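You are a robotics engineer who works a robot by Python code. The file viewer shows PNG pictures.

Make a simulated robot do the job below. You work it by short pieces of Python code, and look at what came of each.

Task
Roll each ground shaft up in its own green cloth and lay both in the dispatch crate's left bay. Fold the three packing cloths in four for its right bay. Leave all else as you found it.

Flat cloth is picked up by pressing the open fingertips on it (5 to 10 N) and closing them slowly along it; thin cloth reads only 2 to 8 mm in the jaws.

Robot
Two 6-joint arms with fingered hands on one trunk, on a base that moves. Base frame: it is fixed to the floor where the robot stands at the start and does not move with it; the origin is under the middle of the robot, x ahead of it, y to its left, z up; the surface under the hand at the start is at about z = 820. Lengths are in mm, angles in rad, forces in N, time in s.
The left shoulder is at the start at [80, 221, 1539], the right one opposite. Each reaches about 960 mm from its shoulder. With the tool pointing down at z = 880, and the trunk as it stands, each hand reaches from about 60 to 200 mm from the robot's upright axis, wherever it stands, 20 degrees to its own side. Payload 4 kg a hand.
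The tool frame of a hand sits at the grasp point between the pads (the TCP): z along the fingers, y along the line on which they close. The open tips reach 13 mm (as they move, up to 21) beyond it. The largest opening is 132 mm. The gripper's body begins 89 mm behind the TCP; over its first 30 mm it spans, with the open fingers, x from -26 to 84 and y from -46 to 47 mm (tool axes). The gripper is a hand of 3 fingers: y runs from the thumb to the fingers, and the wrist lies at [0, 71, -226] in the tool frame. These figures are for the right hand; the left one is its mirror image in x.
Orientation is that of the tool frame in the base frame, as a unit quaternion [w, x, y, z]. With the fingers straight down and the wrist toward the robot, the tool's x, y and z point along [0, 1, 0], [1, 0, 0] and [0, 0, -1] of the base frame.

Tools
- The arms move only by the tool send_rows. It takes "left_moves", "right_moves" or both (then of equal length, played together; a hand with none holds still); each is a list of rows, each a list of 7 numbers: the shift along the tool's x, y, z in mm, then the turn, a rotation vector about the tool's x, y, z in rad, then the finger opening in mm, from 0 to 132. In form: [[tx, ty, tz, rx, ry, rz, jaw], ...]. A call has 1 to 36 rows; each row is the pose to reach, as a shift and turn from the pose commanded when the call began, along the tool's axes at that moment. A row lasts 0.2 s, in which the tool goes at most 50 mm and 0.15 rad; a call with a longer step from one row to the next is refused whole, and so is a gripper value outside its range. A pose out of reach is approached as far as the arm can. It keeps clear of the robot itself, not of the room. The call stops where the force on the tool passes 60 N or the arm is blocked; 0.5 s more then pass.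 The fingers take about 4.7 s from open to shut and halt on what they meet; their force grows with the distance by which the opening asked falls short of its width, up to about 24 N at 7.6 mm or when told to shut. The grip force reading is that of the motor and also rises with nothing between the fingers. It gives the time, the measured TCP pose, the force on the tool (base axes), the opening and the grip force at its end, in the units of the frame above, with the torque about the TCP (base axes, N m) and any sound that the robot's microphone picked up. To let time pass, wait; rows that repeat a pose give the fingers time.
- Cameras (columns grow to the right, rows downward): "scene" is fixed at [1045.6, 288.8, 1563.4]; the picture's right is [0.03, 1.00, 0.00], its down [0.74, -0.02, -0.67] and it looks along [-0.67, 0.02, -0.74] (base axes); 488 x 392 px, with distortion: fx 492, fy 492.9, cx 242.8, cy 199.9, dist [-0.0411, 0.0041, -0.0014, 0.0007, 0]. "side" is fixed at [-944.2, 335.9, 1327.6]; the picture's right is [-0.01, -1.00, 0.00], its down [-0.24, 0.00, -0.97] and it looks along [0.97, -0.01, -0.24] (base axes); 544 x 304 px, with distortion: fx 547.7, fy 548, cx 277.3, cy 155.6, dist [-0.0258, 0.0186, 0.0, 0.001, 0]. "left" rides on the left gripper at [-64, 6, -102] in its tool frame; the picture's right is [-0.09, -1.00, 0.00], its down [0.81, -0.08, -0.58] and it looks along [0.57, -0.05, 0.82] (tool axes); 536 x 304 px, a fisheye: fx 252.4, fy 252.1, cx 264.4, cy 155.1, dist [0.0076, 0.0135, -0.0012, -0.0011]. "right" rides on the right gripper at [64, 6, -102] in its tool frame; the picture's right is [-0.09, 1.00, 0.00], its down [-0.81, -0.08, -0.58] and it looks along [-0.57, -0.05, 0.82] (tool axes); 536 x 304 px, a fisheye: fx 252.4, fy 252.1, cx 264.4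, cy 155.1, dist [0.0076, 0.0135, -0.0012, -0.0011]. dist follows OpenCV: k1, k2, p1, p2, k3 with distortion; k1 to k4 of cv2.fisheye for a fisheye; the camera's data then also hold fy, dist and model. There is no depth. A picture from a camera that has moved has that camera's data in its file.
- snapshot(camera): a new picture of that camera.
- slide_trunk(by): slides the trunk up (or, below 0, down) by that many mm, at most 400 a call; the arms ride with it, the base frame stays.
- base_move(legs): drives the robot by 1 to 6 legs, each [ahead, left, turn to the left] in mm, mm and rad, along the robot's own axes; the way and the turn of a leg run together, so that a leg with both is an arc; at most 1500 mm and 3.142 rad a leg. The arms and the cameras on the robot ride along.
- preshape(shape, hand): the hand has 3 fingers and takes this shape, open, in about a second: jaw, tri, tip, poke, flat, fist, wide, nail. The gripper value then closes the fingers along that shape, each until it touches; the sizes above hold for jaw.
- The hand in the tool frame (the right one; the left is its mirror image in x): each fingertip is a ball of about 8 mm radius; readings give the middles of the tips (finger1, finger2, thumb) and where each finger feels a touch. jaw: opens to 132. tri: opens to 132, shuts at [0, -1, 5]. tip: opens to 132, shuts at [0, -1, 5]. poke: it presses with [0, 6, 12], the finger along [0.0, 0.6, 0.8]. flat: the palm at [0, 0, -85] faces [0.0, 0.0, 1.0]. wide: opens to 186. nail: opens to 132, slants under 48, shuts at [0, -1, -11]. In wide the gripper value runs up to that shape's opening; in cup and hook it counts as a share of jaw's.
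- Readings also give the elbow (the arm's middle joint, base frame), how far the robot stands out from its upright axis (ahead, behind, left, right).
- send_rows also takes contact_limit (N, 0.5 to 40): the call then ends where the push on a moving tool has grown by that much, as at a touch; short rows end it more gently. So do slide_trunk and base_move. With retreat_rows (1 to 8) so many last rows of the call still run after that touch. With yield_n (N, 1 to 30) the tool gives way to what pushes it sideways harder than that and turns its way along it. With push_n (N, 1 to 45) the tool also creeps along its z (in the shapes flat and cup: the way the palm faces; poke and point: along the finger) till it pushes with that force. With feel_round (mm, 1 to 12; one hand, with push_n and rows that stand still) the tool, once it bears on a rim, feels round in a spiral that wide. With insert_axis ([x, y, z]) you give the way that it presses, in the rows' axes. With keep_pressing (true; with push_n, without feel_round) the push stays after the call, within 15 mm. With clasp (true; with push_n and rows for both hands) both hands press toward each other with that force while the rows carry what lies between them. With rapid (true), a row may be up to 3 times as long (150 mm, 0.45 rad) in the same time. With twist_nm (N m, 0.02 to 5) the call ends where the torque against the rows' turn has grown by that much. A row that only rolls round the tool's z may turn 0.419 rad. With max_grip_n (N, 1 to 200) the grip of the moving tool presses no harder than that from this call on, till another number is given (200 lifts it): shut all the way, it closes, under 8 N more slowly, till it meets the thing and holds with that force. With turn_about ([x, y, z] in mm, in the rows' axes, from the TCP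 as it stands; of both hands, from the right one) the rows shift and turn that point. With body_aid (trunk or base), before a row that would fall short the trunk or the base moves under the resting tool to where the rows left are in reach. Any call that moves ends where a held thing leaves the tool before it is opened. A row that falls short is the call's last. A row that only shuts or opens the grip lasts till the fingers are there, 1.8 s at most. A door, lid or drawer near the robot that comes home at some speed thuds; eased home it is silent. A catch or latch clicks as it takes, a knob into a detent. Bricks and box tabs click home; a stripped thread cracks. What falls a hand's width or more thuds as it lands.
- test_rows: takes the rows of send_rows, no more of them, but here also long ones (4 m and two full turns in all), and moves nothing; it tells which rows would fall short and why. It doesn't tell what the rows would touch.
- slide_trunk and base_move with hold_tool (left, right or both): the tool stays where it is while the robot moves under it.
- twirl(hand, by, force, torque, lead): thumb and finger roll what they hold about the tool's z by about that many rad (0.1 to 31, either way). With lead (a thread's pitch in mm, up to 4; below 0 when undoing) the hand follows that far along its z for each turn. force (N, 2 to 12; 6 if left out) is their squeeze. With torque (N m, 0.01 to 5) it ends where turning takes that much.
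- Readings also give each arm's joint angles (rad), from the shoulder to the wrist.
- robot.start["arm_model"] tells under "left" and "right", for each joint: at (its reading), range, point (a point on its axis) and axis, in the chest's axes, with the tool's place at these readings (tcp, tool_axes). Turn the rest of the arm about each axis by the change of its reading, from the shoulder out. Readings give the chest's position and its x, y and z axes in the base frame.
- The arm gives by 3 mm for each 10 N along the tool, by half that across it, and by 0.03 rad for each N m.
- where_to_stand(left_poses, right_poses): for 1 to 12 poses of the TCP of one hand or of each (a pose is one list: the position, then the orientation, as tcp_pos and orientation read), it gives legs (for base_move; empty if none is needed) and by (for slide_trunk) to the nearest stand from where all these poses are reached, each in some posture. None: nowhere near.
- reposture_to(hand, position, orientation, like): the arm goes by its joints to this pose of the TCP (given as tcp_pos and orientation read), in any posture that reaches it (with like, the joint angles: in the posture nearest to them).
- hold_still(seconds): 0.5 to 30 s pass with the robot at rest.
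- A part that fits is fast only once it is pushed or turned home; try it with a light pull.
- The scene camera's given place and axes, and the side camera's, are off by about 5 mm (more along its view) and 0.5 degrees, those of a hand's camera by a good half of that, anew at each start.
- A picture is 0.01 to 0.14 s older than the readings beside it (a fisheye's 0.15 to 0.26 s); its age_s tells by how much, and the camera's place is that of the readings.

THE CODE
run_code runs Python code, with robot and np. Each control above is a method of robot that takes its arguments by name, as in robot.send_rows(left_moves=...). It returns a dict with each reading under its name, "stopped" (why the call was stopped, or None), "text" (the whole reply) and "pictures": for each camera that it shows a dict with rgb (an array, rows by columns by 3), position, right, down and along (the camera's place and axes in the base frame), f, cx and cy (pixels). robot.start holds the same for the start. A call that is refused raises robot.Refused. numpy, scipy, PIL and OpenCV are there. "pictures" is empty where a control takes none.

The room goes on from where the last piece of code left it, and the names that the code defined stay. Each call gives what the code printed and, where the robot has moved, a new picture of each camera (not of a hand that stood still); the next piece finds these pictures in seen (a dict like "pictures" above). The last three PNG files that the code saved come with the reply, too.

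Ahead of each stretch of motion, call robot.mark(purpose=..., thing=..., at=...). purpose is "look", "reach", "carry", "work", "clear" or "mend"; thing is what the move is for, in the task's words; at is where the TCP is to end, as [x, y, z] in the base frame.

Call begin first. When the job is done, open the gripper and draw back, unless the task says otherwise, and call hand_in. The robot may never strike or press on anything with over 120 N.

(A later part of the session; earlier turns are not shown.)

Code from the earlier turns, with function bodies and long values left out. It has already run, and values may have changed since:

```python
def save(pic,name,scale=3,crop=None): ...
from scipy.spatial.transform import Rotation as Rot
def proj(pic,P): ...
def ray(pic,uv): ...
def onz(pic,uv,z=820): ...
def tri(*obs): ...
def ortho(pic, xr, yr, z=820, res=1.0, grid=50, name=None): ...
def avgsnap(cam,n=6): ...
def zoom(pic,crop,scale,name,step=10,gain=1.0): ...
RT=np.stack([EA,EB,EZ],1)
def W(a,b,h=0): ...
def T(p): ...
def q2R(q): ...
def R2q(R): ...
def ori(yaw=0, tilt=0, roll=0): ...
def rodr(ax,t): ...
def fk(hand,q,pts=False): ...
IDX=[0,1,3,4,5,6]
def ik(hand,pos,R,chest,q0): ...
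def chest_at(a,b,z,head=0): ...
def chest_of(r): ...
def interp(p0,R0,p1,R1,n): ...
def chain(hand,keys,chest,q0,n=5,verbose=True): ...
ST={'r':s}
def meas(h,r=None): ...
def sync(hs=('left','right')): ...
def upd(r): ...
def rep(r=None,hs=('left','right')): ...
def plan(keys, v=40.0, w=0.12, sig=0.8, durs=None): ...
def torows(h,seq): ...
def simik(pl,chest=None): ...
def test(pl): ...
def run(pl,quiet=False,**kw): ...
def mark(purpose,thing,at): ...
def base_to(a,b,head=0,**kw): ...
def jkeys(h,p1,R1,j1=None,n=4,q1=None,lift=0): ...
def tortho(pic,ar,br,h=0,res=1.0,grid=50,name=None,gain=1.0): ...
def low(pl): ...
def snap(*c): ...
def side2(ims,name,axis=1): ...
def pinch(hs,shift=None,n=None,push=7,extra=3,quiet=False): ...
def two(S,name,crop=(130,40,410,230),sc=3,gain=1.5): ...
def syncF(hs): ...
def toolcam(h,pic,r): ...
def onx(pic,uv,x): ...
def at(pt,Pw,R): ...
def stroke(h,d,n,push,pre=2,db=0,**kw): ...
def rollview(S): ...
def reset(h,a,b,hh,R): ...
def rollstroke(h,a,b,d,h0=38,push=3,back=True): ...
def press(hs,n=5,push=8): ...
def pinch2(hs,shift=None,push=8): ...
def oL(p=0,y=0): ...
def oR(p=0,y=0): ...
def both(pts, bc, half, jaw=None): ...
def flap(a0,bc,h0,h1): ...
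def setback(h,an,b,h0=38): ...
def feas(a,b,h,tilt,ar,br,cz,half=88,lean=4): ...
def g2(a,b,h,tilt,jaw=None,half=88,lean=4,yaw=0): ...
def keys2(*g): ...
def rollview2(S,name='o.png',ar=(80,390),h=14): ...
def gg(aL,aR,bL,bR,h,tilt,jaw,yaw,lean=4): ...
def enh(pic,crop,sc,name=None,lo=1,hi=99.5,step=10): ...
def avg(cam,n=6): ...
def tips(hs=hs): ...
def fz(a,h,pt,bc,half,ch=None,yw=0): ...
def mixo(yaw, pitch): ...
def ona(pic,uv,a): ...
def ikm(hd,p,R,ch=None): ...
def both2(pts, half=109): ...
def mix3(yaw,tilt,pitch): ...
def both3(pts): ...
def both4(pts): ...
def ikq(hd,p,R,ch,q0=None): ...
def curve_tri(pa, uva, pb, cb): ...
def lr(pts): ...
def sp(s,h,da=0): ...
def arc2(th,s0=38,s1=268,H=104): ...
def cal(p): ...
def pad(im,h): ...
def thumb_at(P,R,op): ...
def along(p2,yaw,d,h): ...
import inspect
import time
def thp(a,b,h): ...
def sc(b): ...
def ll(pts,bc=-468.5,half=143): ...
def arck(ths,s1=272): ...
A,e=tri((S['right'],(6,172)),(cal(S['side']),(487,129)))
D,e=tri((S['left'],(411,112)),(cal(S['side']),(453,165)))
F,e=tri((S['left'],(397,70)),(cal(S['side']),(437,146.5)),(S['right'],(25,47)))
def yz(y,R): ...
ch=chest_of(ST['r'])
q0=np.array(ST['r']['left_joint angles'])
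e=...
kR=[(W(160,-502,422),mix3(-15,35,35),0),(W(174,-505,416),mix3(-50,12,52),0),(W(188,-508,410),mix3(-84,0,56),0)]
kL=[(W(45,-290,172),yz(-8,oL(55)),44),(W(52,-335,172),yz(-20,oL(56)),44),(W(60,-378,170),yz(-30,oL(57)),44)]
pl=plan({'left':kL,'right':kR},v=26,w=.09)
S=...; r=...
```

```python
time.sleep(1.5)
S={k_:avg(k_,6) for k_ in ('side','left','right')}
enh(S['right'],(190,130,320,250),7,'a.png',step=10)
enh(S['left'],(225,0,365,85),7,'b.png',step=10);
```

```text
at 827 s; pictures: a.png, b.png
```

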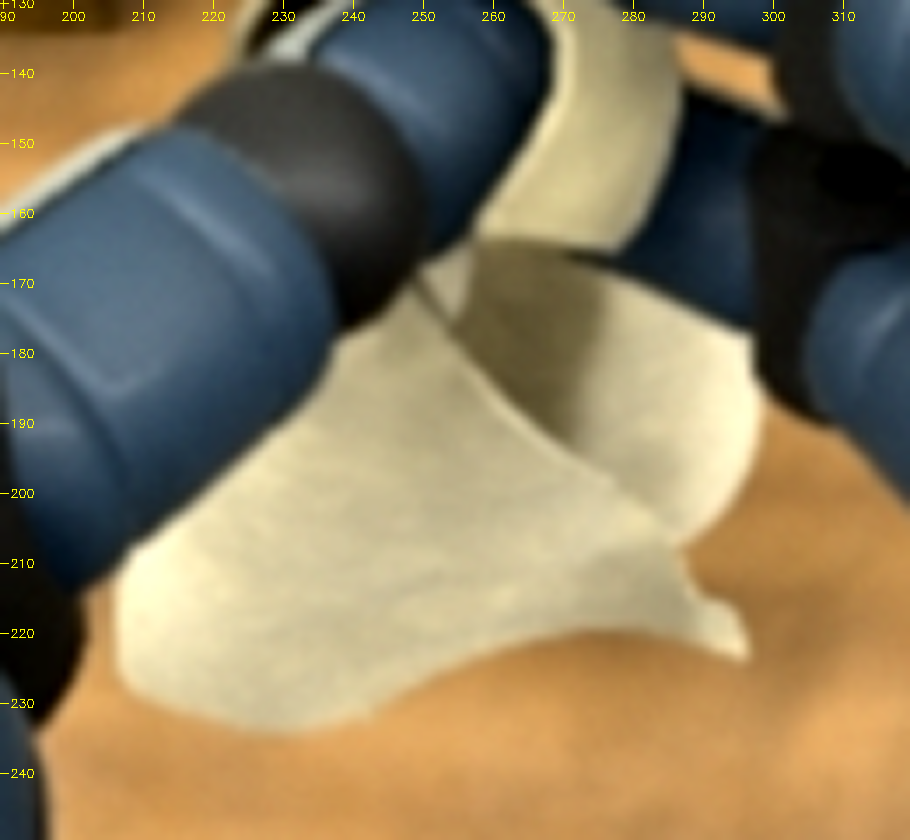

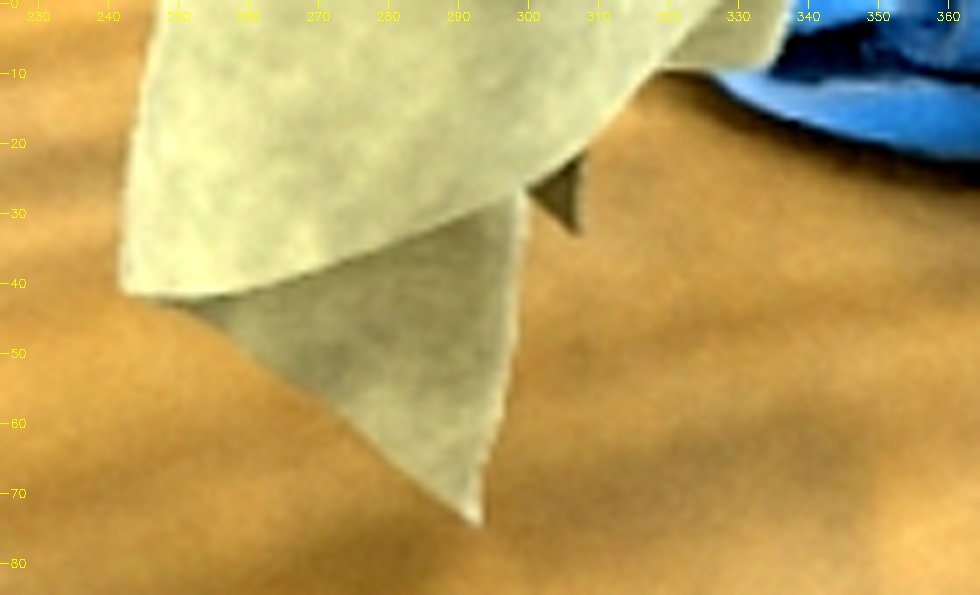

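```python
pR=meas('right')[0]
def onsph(pic,uv,c,rad):
    r=ray(pic,uv);o=pic['position']-c;bq=o@r;t=-bq+np.sqrt(bq*bq-(o@o-rad*rad));return pic['position']+r*t
A=onsph(S['right'],(296.5,224),pR,271);print('A',T(A).round(0),proj(S['left'],A),proj(cal(S['side']),A))
for uv,rad in [((275,219.5),275),((255,224),282),((230,234),295),((208,228),310),((286,206),225),((270,193),190)]: print(uv,T(onsph(S['right'],uv,pR,rad)).round(0))
ch=chest_of(ST['r']);q0=np.array(ST['r']['right_joint angles'])
for b_ in (-520,-600,-660):
  for az in (-30,-45,-60):
    for R_,nm in ((oR(56),'oR56'),(oR(45),'oR45'),(ori(0,70),'o70')):
        q,e,m=ik('right',W(200,b_,400),yz(az,R_),ch,q0);print(b_,az,nm,round(e,1),round(m,2),q[IDX].round(2))
```

```text
A [ 171. -559.  147.] [364.13972588  -1.01597807] [478.96225139 130.21704716]
(275, 219.5) [ 179. -527.  138.]
(255, 224) [ 173. -497.  131.]
(230, 234) [ 157. -457.  123.]
(208, 228) [ 165. -420.  116.]
(286, 206) [ 192. -539.  190.]
(270, 193) [ 202. -517.  224.]
-520 -30 oR56 0.0 0.67 [-0.51  0.26  1.9  -0.25 -1.06  2.21]
-520 -30 oR45 0.0 0.67 [-0.46  0.34  1.89 -0.1  -1.24  2.23]
-520 -30 o70 0.0 0.16 [-0.58  0.43  1.7  -0.48 -1.84  0.91]
-520 -45 oR56 0.0 0.48 [-0.58  0.36  1.76 -0.58 -1.13  2.52]
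-520 -45 oR45 0.0 0.49 [-0.53  0.41  1.78 -0.39 -1.27  2.52]
-520 -45 o70 0.0 0.1 [-0.61  0.54  1.51 -0.55 -1.9   1.17]
-520 -60 oR56 0.0 0.22 [-0.63  0.47  1.57 -0.82 -1.25  2.79]
-520 -60 oR45 0.0 0.23 [-0.57  0.5   1.63 -0.63 -1.34  2.78]
-520 -60 o70 0.0 0.06 [-0.61  0.68  1.27 -0.56 -1.95  1.45]
-600 -30 oR56 0.0 0.56 [-0.33  0.18  2.01 -0.07 -1.07  2.04]
-600 -30 oR45 0.0 0.57 [-0.29  0.27  1.99  0.05 -1.27  2.09]
-600 -30 o70 0.0 0.17 [-0.44  0.34  1.84 -0.44 -1.84  0.77]
-600 -45 oR56 0.0 0.63 [-0.43  0.26  1.9  -0.43 -1.11  2.37]
-600 -45 oR45 0.0 0.62 [-0.37  0.33  1.91 -0.25 -1.27  2.38]
-600 -45 o70 0.0 0.1 [-0.48  0.44  1.68 -0.53 -1.9   1.03]
-600 -60 oR56 0.0 0.35 [-0.49  0.37  1.74 -0.71 -1.21  2.65]
-600 -60 oR45 0.0 0.36 [-0.43  0.41  1.78 -0.52 -1.33  2.64]
-600 -60 o70 0.0 0.05 [-0.5   0.56  1.48 -0.57 -1.96  1.3 ]
-660 -30 oR56 0.0 0.51 [-0.19  0.15  2.06  0.08 -1.08  1.91]
-660 -30 oR45 0.0 0.53 [-0.15  0.25  2.04  0.18 -1.3   1.98]
-660 -30 o70 0.0 0.19 [-0.31  0.29  1.92 -0.39 -1.82  0.66]
-660 -45 oR56 0.0 0.59 [-0.3   0.21  1.97 -0.3  -1.09  2.25]
-660 -45 oR45 0.0 0.59 [-0.24  0.29  1.97 -0.14 -1.27  2.27]
-660 -45 o70 0.0 0.12 [-0.37  0.38  1.77 -0.5  -1.89  0.93]
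-660 -60 oR56 0.0 0.45 [-0.37  0.31  1.83 -0.61 -1.18  2.55]
-660 -60 oR45 0.0 0.46 [-0.32  0.36  1.86 -0.42 -1.31  2.54]
-660 -60 o70 0.0 0.05 [-0.4   0.5   1.59 -0.56 -1.95  1.19]
at 827 s; pictures: none, as the robot has not moved
```

```python
kR=[(W(195,-520,408),yz(-25,oR(56)),0),(W(208,-535,404),yz(-56,oR(56)),0)]
RL=yz(2,oL(52));Ae=W(157,-549,140)
kL=[(W(66,-450,180),yz(-14,oL(54)),40),(Ae-RL[:,2]*85,RL,36)]
pl=plan({'left':kL,'right':kR},v=20,w=.07);simik(pl);r=test(pl)
if 'short' not in r['text']:
    r=run(pl);time.sleep(2.5)
    S={k_:avg(k_,4) for k_ in ('side','left','right')}
    two(S,'b.png',crop=(100,0,436,304),sc=2.3,gain=1.3)
    enh(S['side'],(410,30,530,190),5,'c.png',step=10)
```

```text
ik left rows 18 worst 0.0 at 14 margin 0.59 dq 0.13 [-0.66 -0.03  1.68  0.19 -0.58  1.82]
 ik right rows 18 worst 0.0 at 17 margin 0.31 dq 0.09 [-0.58  0.44  1.64 -0.74 -1.21  2.69]
every row is in reach
left fingertips at the last pose, as now bent (base frame): [[759.0, -356.0, 1020.0], [745.0, -360.0, 1001.0], [766.0, -416.0, 1012.0]]
right fingertips at the last pose, as now bent (base frame): [[870.0, -355.0, 1233.0], [862.0, -346.0, 1213.0], [871.0, -343.0, 1224.0]]
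t 830.6 stopped: None
  left abh [  86.7 -551.6  194. ] F [-0.5 -0.5  0.7] open 35.2 grip 0.0 q [-0.68 -0.05  1.7   0.16 -0.58  1.85]
  right abh [ 203.6 -535.2  406.1] F [-1.9 -0.3 -2.6] open 0.0 grip 24.0 q [-0.59  0.42  1.68 -0.74 -1.23  2.68]
  | left joints allow a turn about the tool's z of: [0.349, -0.349] | right joints allow a turn about the tool's z of: [0.175, -1.396]
at 833 s; pictures: scene, right, left, side, b.png, c.png
```

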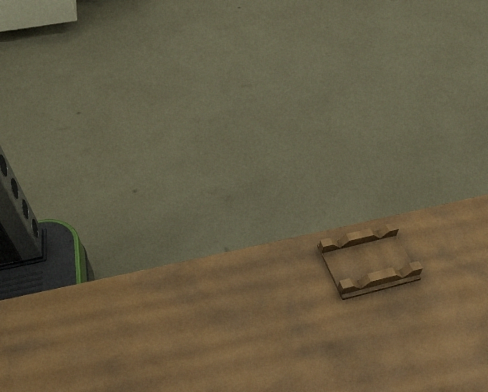

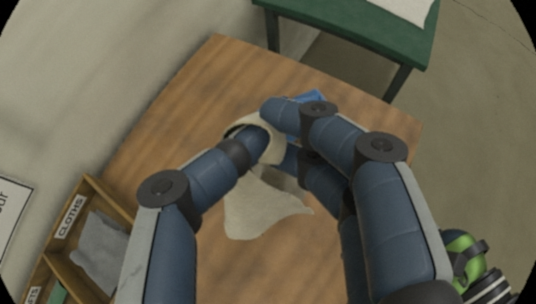

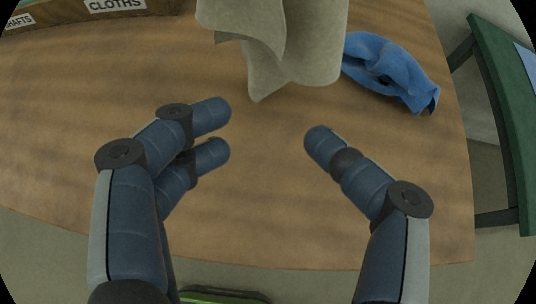

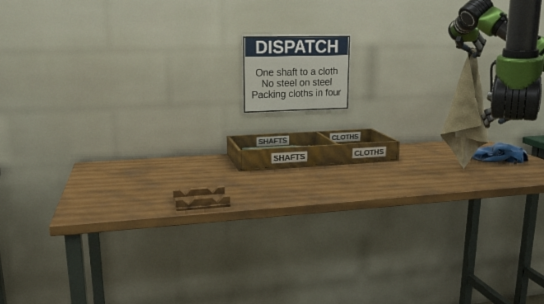

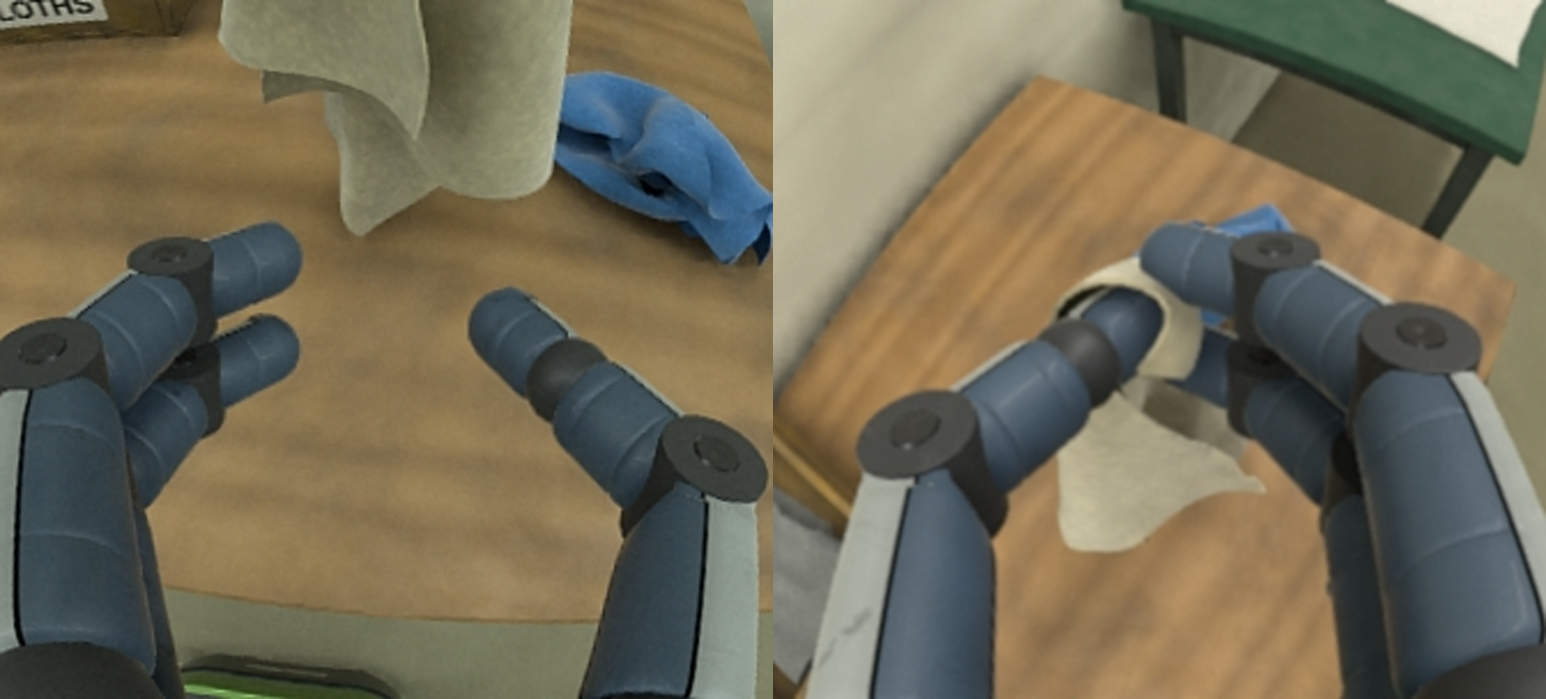

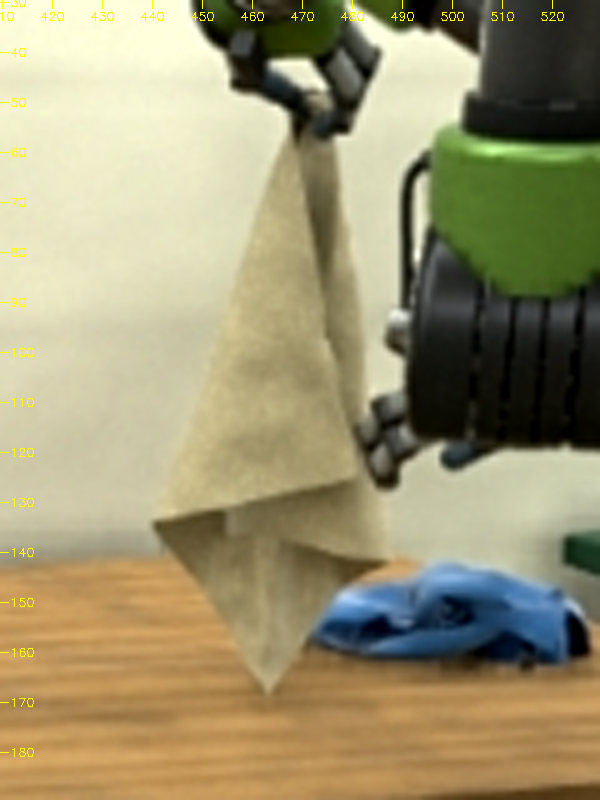

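```python
time.sleep(2)
S={k_:avg(k_,5) for k_ in ('side','left','right')}
a=enh(S['right'],(215,160,335,250),7,step=10)
b=enh(S['left'],(190,0,310,90),7,step=10);side2([a,b],'a.png')
enh(S['side'],(435,90,500,175),9,'c.png',step=10);
```

```text
at 833 s; pictures: a.png, c.png
```

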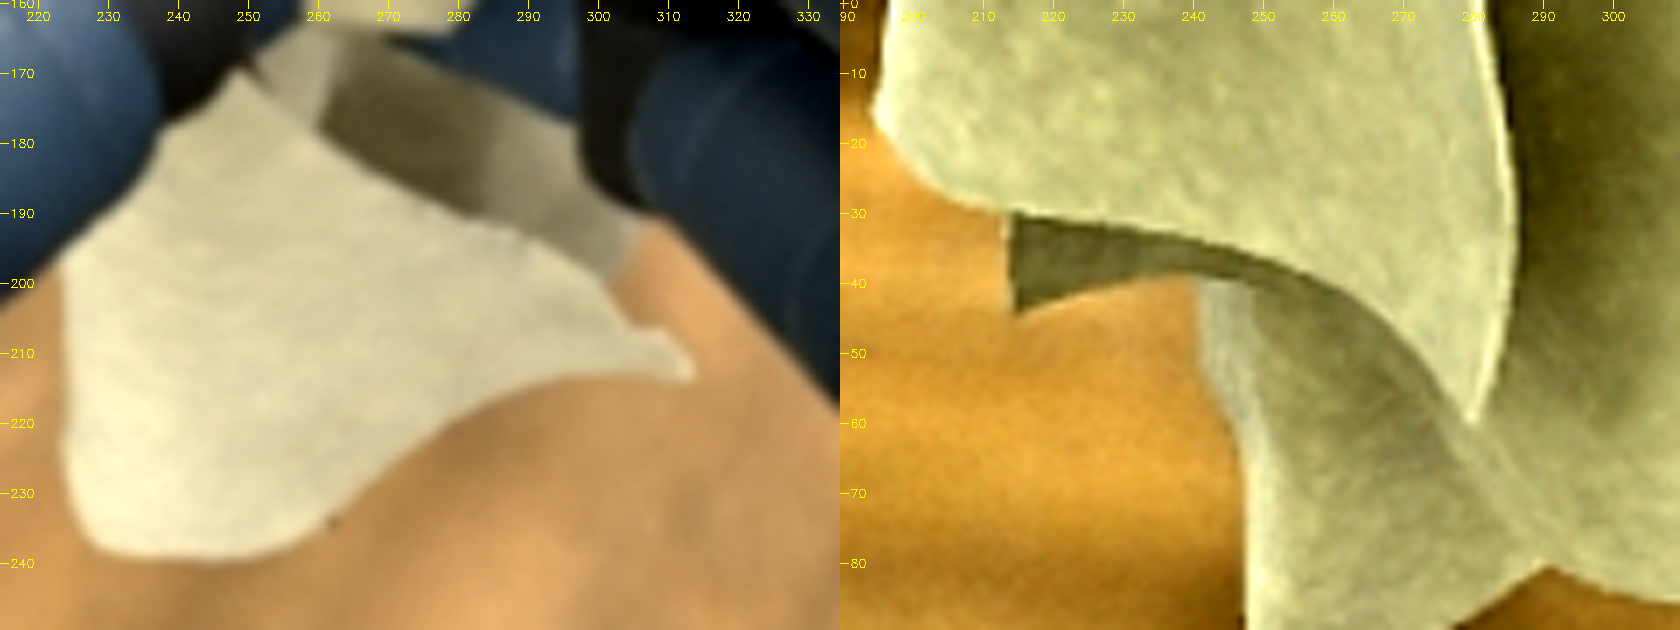

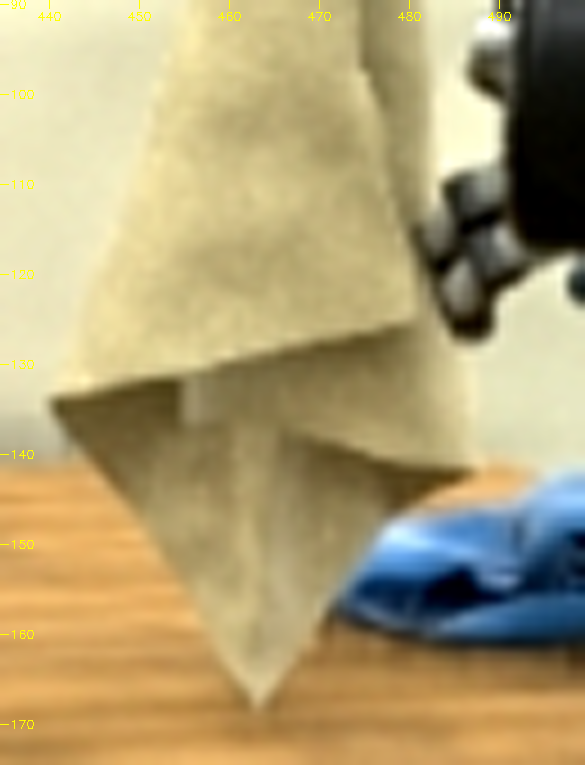

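```python
A,e=tri((S['left'],(280,60.5)),(S['right'],(314,214)));print('A',T(A).round(1),e,proj(cal(S['side']),A))
A3,e=tri((S['left'],(280,60.5)),(S['right'],(314,214)),(cal(S['side']),(481,125)));print('A3',T(A3).round(1),e)
B,e=tri((S['left'],(214,45)),(cal(S['side']),(455,137)));print('B',T(B).round(1),e)
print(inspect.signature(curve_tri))
low_side=[(481,125),(470,127),(460,129.5),(450,132),(440,134)]
low_r=[(314,214),(300,213),(290,214.5),(280,219),(270,227),(260,235),(245,240)]
for uv in [(274,52),(268,45),(260,40),(250,35.5),(235,32)]: print(uv,curve_tri(S['left'],uv,S['right'],low_r))
up_r=[(314,214),(310,207),(304,205),(298,197),(288,192),(275,188),(262,180)]
for uv in [(284,48),(286,32),(285,15),(282,0)]: print(uv,curve_tri(S['left'],uv,cal(S['side']),[(481,125),(480,115),(477,105),(475,95),(474,80)]))
```

```text
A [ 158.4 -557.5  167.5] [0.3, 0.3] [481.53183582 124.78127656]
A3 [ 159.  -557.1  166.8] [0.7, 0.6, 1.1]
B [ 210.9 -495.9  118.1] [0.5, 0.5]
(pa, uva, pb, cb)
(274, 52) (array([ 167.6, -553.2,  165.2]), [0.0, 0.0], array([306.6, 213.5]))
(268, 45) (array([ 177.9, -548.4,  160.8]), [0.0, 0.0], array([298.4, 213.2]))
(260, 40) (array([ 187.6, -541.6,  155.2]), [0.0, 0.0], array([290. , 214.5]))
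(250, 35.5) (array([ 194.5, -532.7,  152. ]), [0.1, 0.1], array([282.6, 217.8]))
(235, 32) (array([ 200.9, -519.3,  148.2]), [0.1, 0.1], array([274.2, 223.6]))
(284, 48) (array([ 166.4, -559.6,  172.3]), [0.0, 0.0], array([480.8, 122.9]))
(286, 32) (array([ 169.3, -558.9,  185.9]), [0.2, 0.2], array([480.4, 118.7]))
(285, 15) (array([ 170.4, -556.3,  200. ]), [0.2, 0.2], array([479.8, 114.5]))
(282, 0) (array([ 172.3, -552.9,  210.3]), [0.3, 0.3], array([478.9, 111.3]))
at 833 s; pictures: none, as the robot has not moved
```

```python
RL=yz(8,oL(54));G=W(174,-552.5,175.5)
k=[(G-RL[:,2]*38,RL,32),(G,RL,28)]
pl=plan({'left':k},v=[16,10],w=.07)
pl['left']+=[(G,RL,j) for j in (22,16,10,5,0,0,0,0,0)]
simik(pl);r=test(pl)
if 'short' not in r['text']:
    mark('reach','cream packing cloth: hanging second corner',G)
    r=run(pl)
    S={k_:avg(k_,3) for k_ in ('side','left','right')}
    two(S,'b.png',crop=(100,0,436,304),sc=2.3,gain=1.3)
    print(r['left_fingertips'])
```

```text
ik left rows 19 worst 0.0 at 2 margin 0.89 dq 0.04 [-0.6   0.17  1.37  0.14 -0.44  1.85]
every row is in reach
left fingertips at the last pose, as now bent (base frame): [[839.0, -341.0, 1004.0], [826.0, -346.0, 984.0], [850.0, -393.0, 995.0]]
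t 838.6 stopped: None
  left abh [ 170.8 -553.2  177.2] F [-0.1 -1.4  0.4] open 5.5 grip 23.5 q [-0.61  0.15  1.41  0.11 -0.45  1.89]
  | left_mean force: [0.04, -1.43, 0.64] | right_mean force: [-1.84, -0.5, -2.57] | left joints allow a turn about the tool's z of: [1.571, -0.175]
[[-12.8, 5.9, 2.0], [12.1, 4.1, 3.6], [-0.4, -4.6, 0.0]]
at 840 s; pictures: scene, left, side, b.png
```

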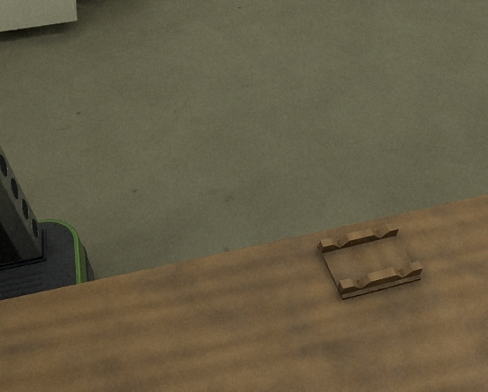

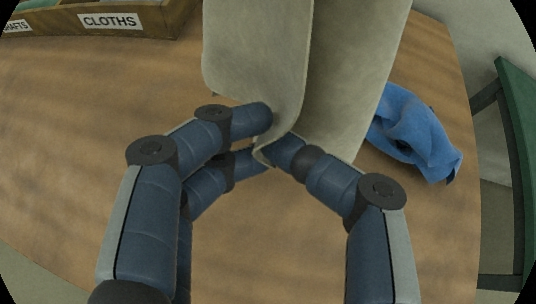

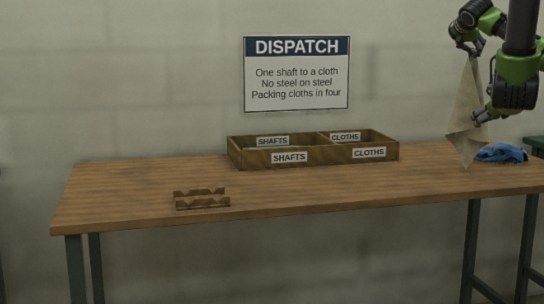

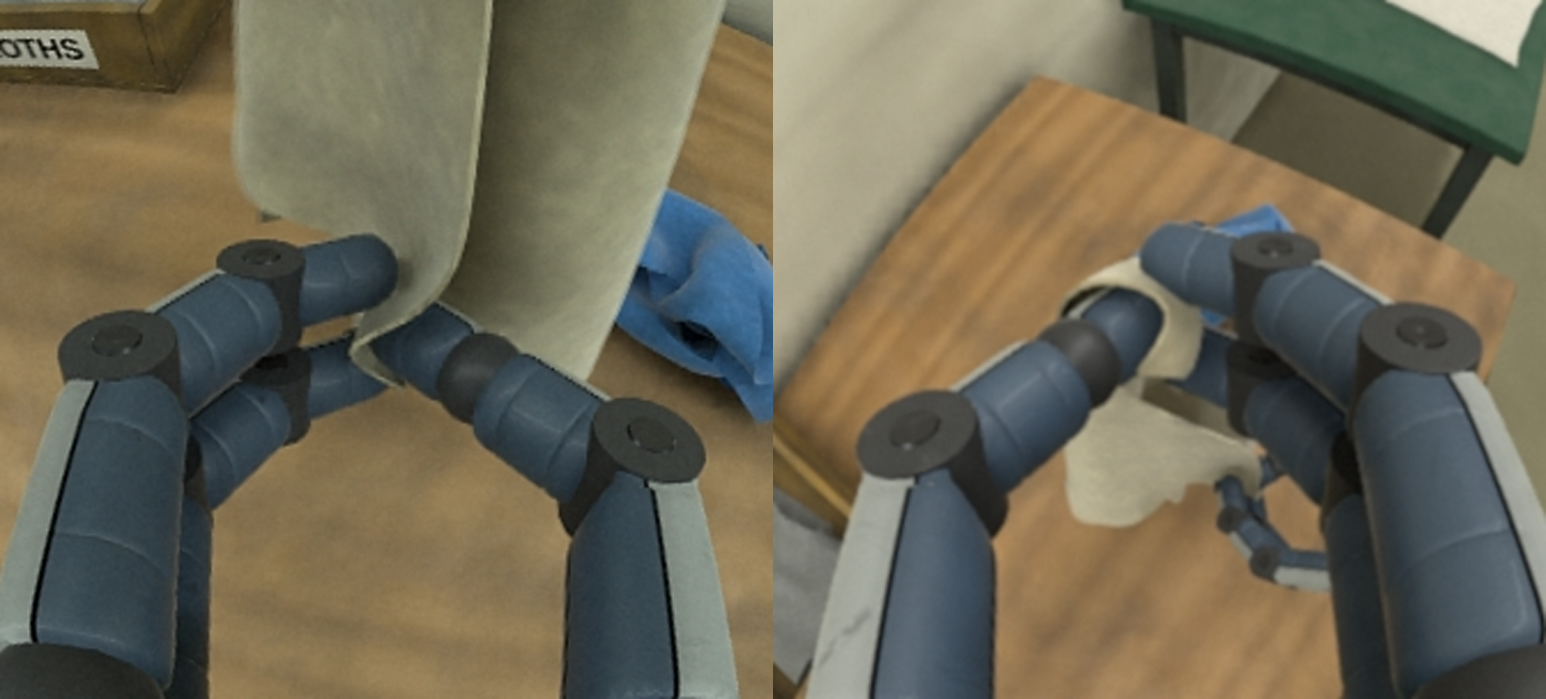

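```python
kR=[(W(190,-560,398),yz(-28,oR(56)),0),(W(160,-582,380),mix3(-65,0,58),0),(W(115,-594,352),mix3(-30,28,34),0),(W(85,-598,332),ori(0,64),0)]
kL=[(W(125,-500,190),yz(-2,oL(54)),0),(W(95,-425,232),mix3(70,0,56),0),(W(85,-370,290),mix3(30,28,32),0),(W(85,-345,332),ori(0,64),0)]
pl=plan({'left':kL,'right':kR},v=22,w=.1);simik(pl);r=test(pl)
print([int(np.linalg.norm(a_[0]-b_[0])) for a_,b_ in zip(pl['left'],pl['right'])])
if 'short' not in r['text']:
    mark('work','cream packing cloth: spread between the hands',kL[-1][0])
    r=run(pl);time.sleep(2)
    S={k_:avg(k_,3) for k_ in ('side','left','right')}
    two(S,'b.png',crop=(0,0,536,304),sc=1.5,gain=1.3)
    enh(S['side'],(400,40,544,200),5.5,'c.png',step=10)
```

```text
ik left rows 29 worst 0.0 at 28 margin 0.27 dq 0.12 [-0.28 -0.11  2.25 -0.11 -1.73  0.24]
 ik right rows 29 worst 0.0 at 15 margin 0.21 dq 0.14 [-0.34 -0.09  2.23 -0.14 -1.74  0.29]
every row is in reach
left fingertips at the last pose, as now bent (base frame): [[710.0, -198.0, 1158.0], [703.0, -175.0, 1156.0], [700.0, -189.0, 1149.0]]
right fingertips at the last pose, as now bent (base frame): [[764.0, -421.0, 1156.0], [770.0, -444.0, 1155.0], [762.0, -433.0, 1149.0]]
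[230, 228, 225, 224, 224, 224, 223, 220, 219, 218, 218, 219, 221, 223, 223, 222, 221, 222, 223, 225, 228, 232, 235, 237, 240, 244, 248, 252, 252]
t 846.2 stopped: None
  left abh [  81.1 -346.   334.1] F [ 0.2 -1.7  0.1] open 3.2 grip 23.9 q [-0.3  -0.12  2.27 -0.12 -1.74  0.26]
  right abh [  80.9 -598.6  333.6] F [-4.5  2.9 -4.5] open 0.0 grip 24.0 q [-0.34 -0.11  2.26 -0.14 -1.74  0.29]
  | left joints allow a turn about the tool's z of: [3.316, -2.618] | right joints allow a turn about the tool's z of: [2.618, -3.491]
at 847 s; pictures: scene, right, left, side, b.png, c.png
```

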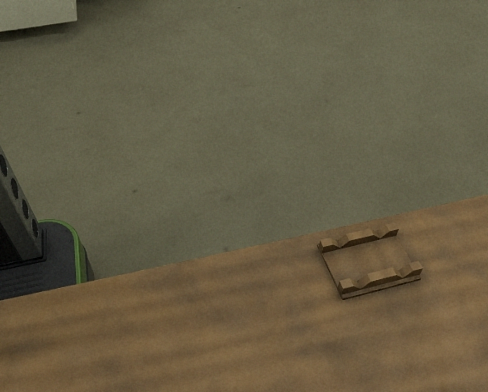

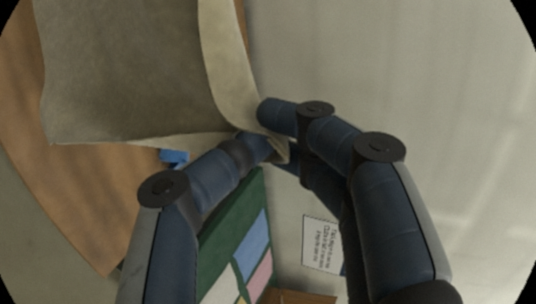

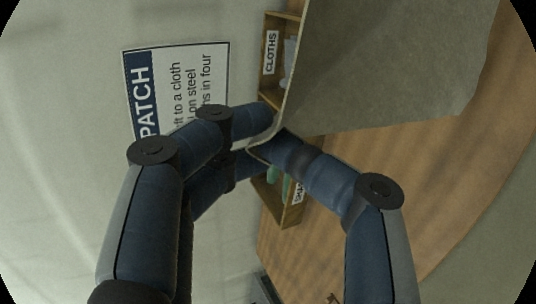

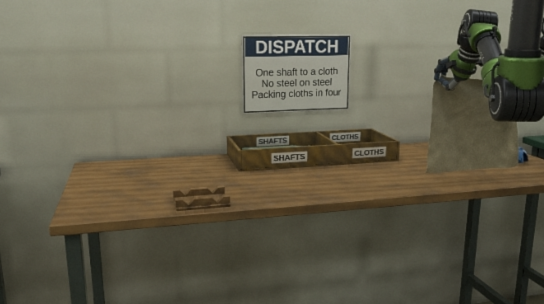

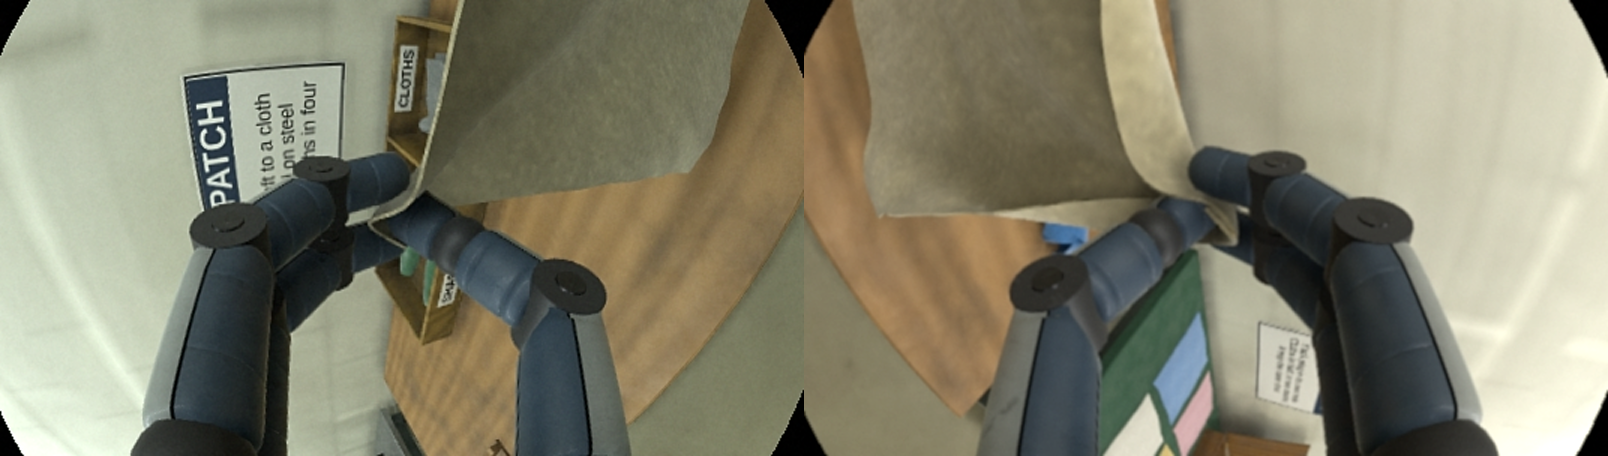

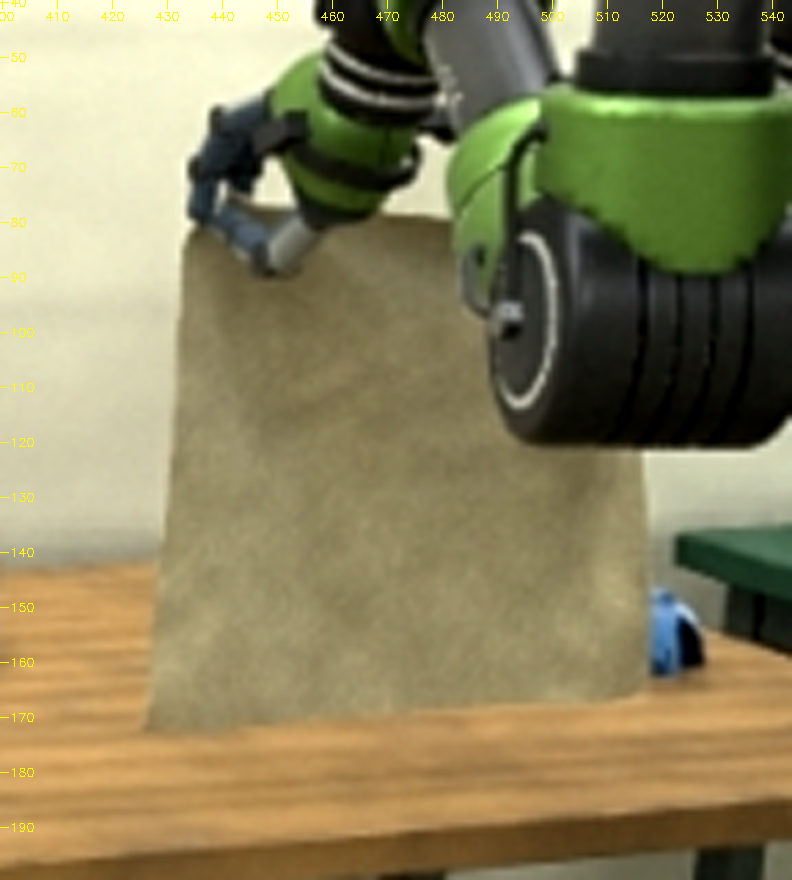

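```python
p,e=tri((S['left'],(458.5,115)),(cal(S['side']),(426,172.5)));print(T(p).round(0),e)
p,e=tri((S['right'],(50,144)),(cal(S['side']),(517,165)));print(T(p).round(0),e)
pts=[(20,330,64),(-40,318,64)]
k=ll(pts,bc=-470,half=135)
pl=plan(k,v=14,w=.1);simik(pl);r=test(pl)
if 'short' not in r['text']:
    mark('carry','cream packing cloth: to the table edge',k['left'][-1][0])
    r=run(pl);time.sleep(2)
    S={k_:avg(k_,3) for k_ in ('side','left','right')}
    two(S,'b.png',crop=(0,0,536,304),sc=1.5,gain=1.3)
    enh(S['side'],(400,50,544,210),5.5,'c.png',step=10)
```

```text
[  97. -326.   37.] [1.7, 1.7]
[  55. -631.   52.] [2.1, 2.1]
 ik left rows 12 worst 0.0 at 11 margin 0.08 dq 0.04 [-0.42 -0.48  2.49 -0.16 -1.62  0.38]
 ik right rows 12 worst 0.0 at 0 margin 0.09 dq 0.04 [-0.52 -0.45  2.47 -0.2  -1.65  0.46]
every row is in reach
left fingertips at the last pose, as now bent (base frame): [[586.0, -218.0, 1144.0], [580.0, -195.0, 1142.0], [577.0, -207.0, 1135.0]]
right fingertips at the last pose, as now bent (base frame): [[643.0, -457.0, 1140.0], [652.0, -479.0, 1141.0], [643.0, -469.0, 1135.0]]
t 850.2 stopped: None
  left abh [ -44.2 -336.7  320.5] F [-0.1 -5.1  0.3] open 3.2 grip 23.7 q [-0.45 -0.5   2.51 -0.18 -1.63  0.41]
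  right abh [ -44.7 -605.   319.8] F [-4.4  5.9 -4.5] open 0.0 grip 23.7 q [-0.53 -0.48  2.49 -0.21 -1.64  0.48]
  | left joints allow a turn about the tool's z of: [3.491, -2.269] | right joints allow a turn about the tool's z of: [2.094, -3.665]
at 852 s; pictures: scene, right, left, side, b.png, c.png
```

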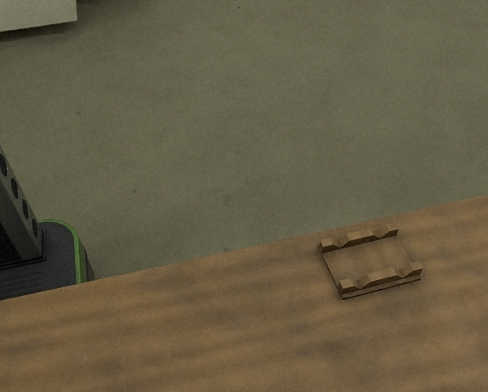

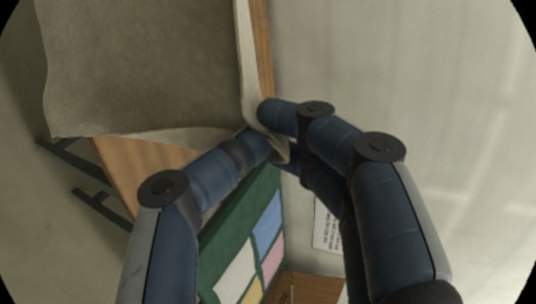

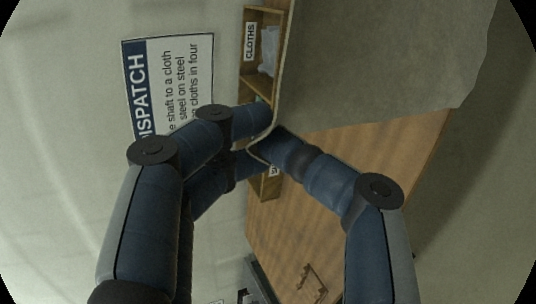

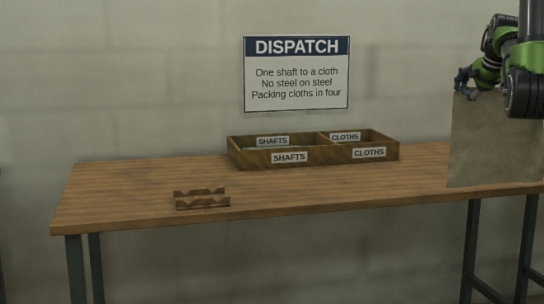

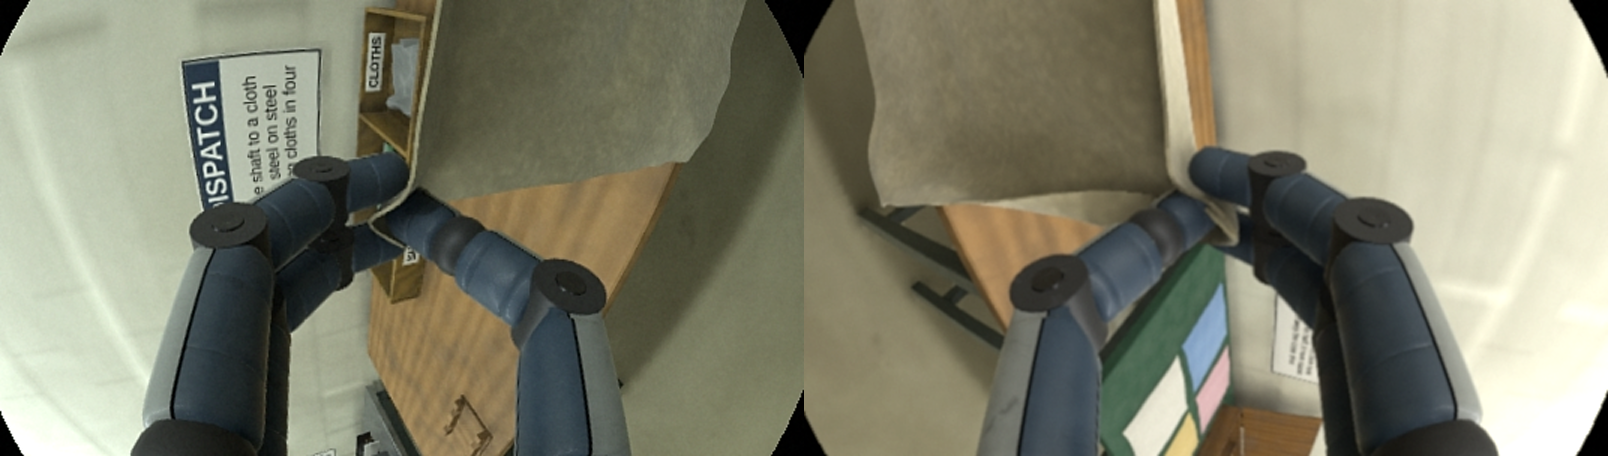

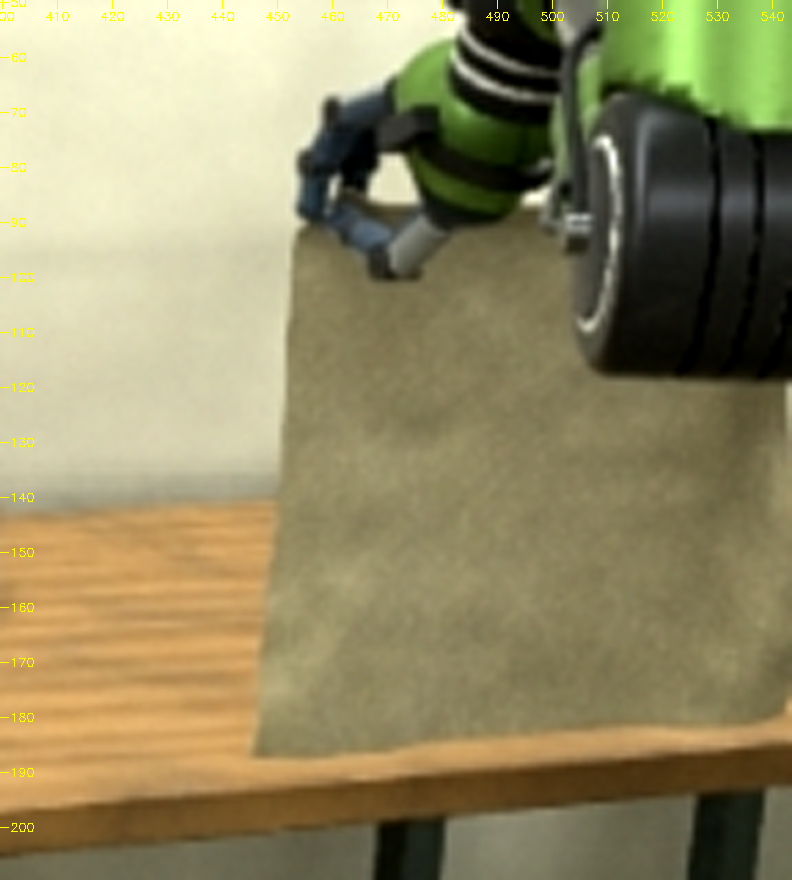

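```python
def l2(pts,bc=-470,half=133,yR=14):
    return {'left':[(W(p[0],bc+half,p[1]+p[3]/2),ori(0,p[2]),0) for p in pts],'right':[(W(p[0],bc-half,p[1]-p[3]/2),ori(yR,p[2]),0) for p in pts]}
pts=[(-36,256,62,8),(10,244,61,8),(70,196,59,8),(128,146,57,6)]
k=l2(pts)
pl=plan(k,v=16,w=.1);simik(pl);r=test(pl)
if 'short' not in r['text']:
    mark('work','cream packing cloth: lay its lower half flat',k['left'][-1][0])
    r=run(pl);time.sleep(.6)
    S={k_:avg(k_,3) for k_ in ('side','left','right')}
    two(S,'b.png',crop=(0,0,536,304),sc=1.5,gain=1.3)
    enh(S['side'],(400,90,544,220),6,'c.png',step=10)
```

```text
ik left rows 20 worst 0.0 at 10 margin 0.08 dq 0.06 [-0.21 -0.04  1.68 -0.06 -1.36  0.22]
 ik right rows 20 worst 0.0 at 2 margin 0.1 dq 0.09 [-0.17 -0.03  1.66  0.02 -1.33 -0.08]
every row is in reach
left fingertips at the last pose, as now bent (base frame): [[751.0, -180.0, 974.0], [744.0, -157.0, 973.0], [741.0, -170.0, 967.0]]
right fingertips at the last pose, as now bent (base frame): [[803.0, -416.0, 965.0], [818.0, -435.0, 966.0], [806.0, -428.0, 960.0]]
t 856.0 stopped: None
  left abh [ 124.6 -337.6  151.4] F [-0.4 -3.2  0.3] open 3.2 grip 23.8 q [-0.22 -0.06  1.72 -0.07 -1.36  0.23]
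  right abh [ 124.3 -603.5  145.6] F [-4.4  4.4 -3.9] open 0.0 grip 24.1 q [-0.17 -0.06  1.7   0.02 -1.34 -0.07]
  | left joints allow a turn about the tool's z of: [3.316, -2.443] | right joints allow a turn about the tool's z of: [2.967, -2.793]
at 856 s; pictures: scene, right, left, side, b.png, c.png
```

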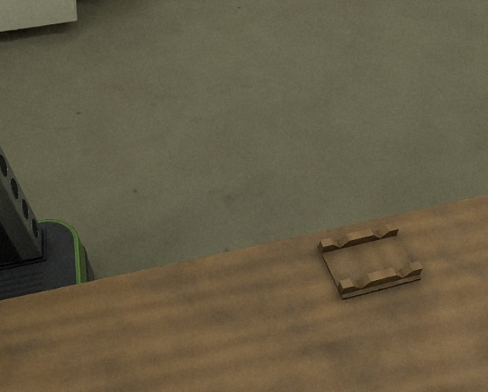

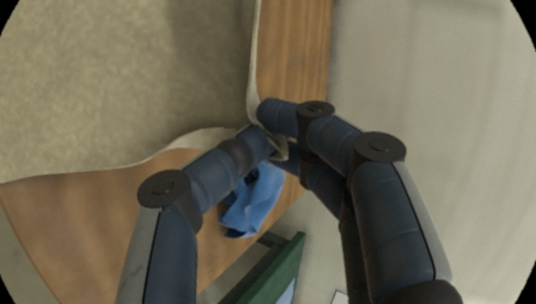

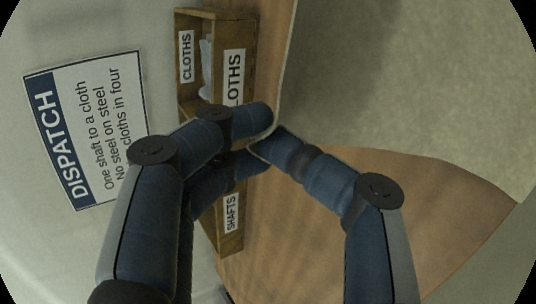

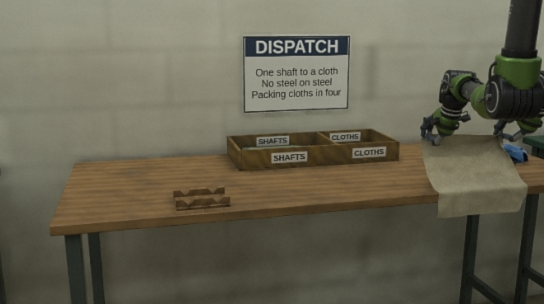

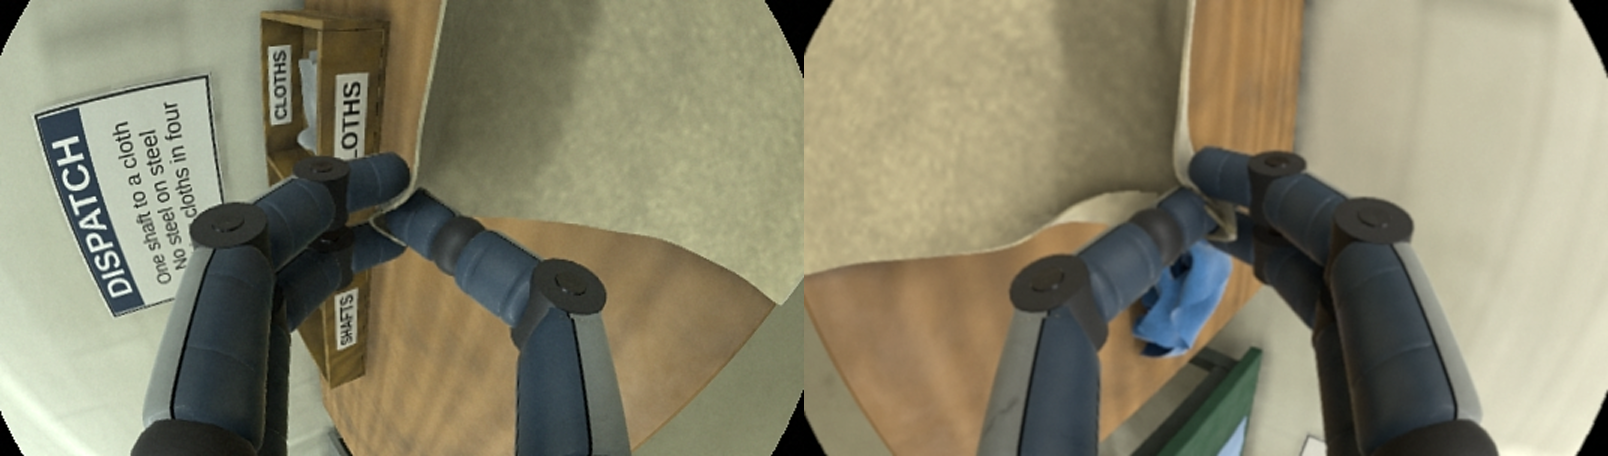

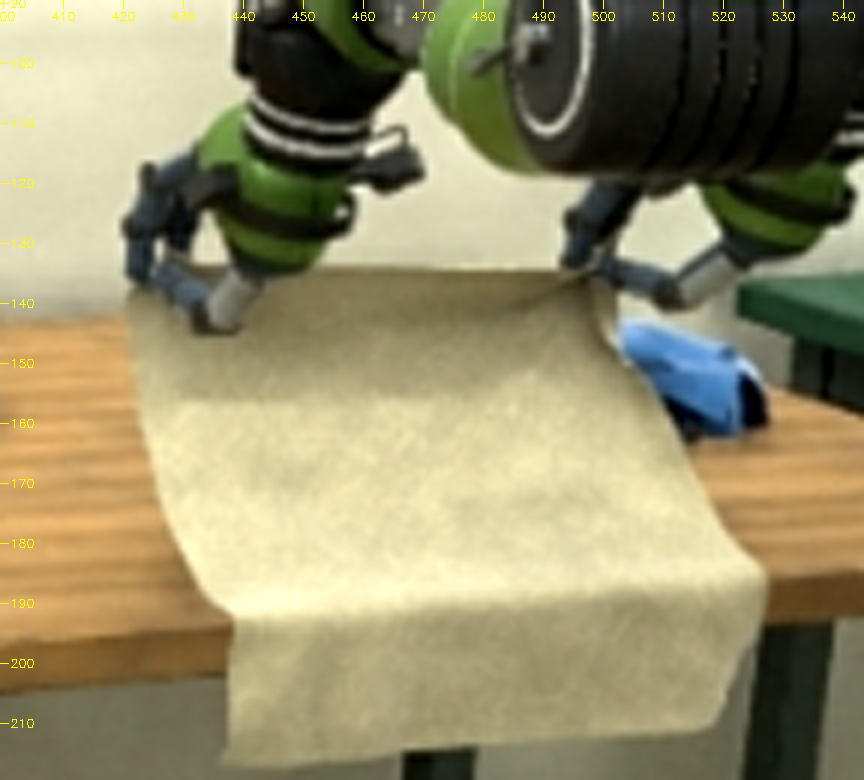

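```python
k=l2([(165,140,56,6),(196,130,55,5)])
pl=plan(k,v=12,w=.1);r=test(pl)
if 'short' not in r['text']:
    r=run(pl);time.sleep(.6)
    S={k_:avg(k_,4) for k_ in ('side','left','right')}
    two(S,'b.png',crop=(0,0,536,304),sc=1.5,gain=1.3)
    enh(S['side'],(400,110,544,220),7,'c.png',step=10)
```

```text
every row is in reach
left fingertips at the last pose, as now bent (base frame): [[817.0, -165.0, 958.0], [810.0, -141.0, 956.0], [807.0, -155.0, 951.0]]
right fingertips at the last pose, as now bent (base frame): [[870.0, -400.0, 950.0], [884.0, -419.0, 951.0], [872.0, -412.0, 945.0]]
t 858.1 stopped: None
  left abh [ 192.3 -337.8  134.8] F [-0.3 -3.1 -0.4] open 3.2 grip 24.6 q [-0.19  0.13  1.46 -0.05 -1.33  0.2 ]
  right abh [ 192.3 -603.5  129.7] F [-4.3  4.6 -4.1] open 0.0 grip 23.6 q [-0.14  0.14  1.44  0.03 -1.31 -0.1 ]
  | left joints allow a turn about the tool's z of: [3.142, -2.618] | right joints allow a turn about the tool's z of: [3.142, -2.793]
at 859 s; pictures: scene, right, left, side, b.png, c.png
```

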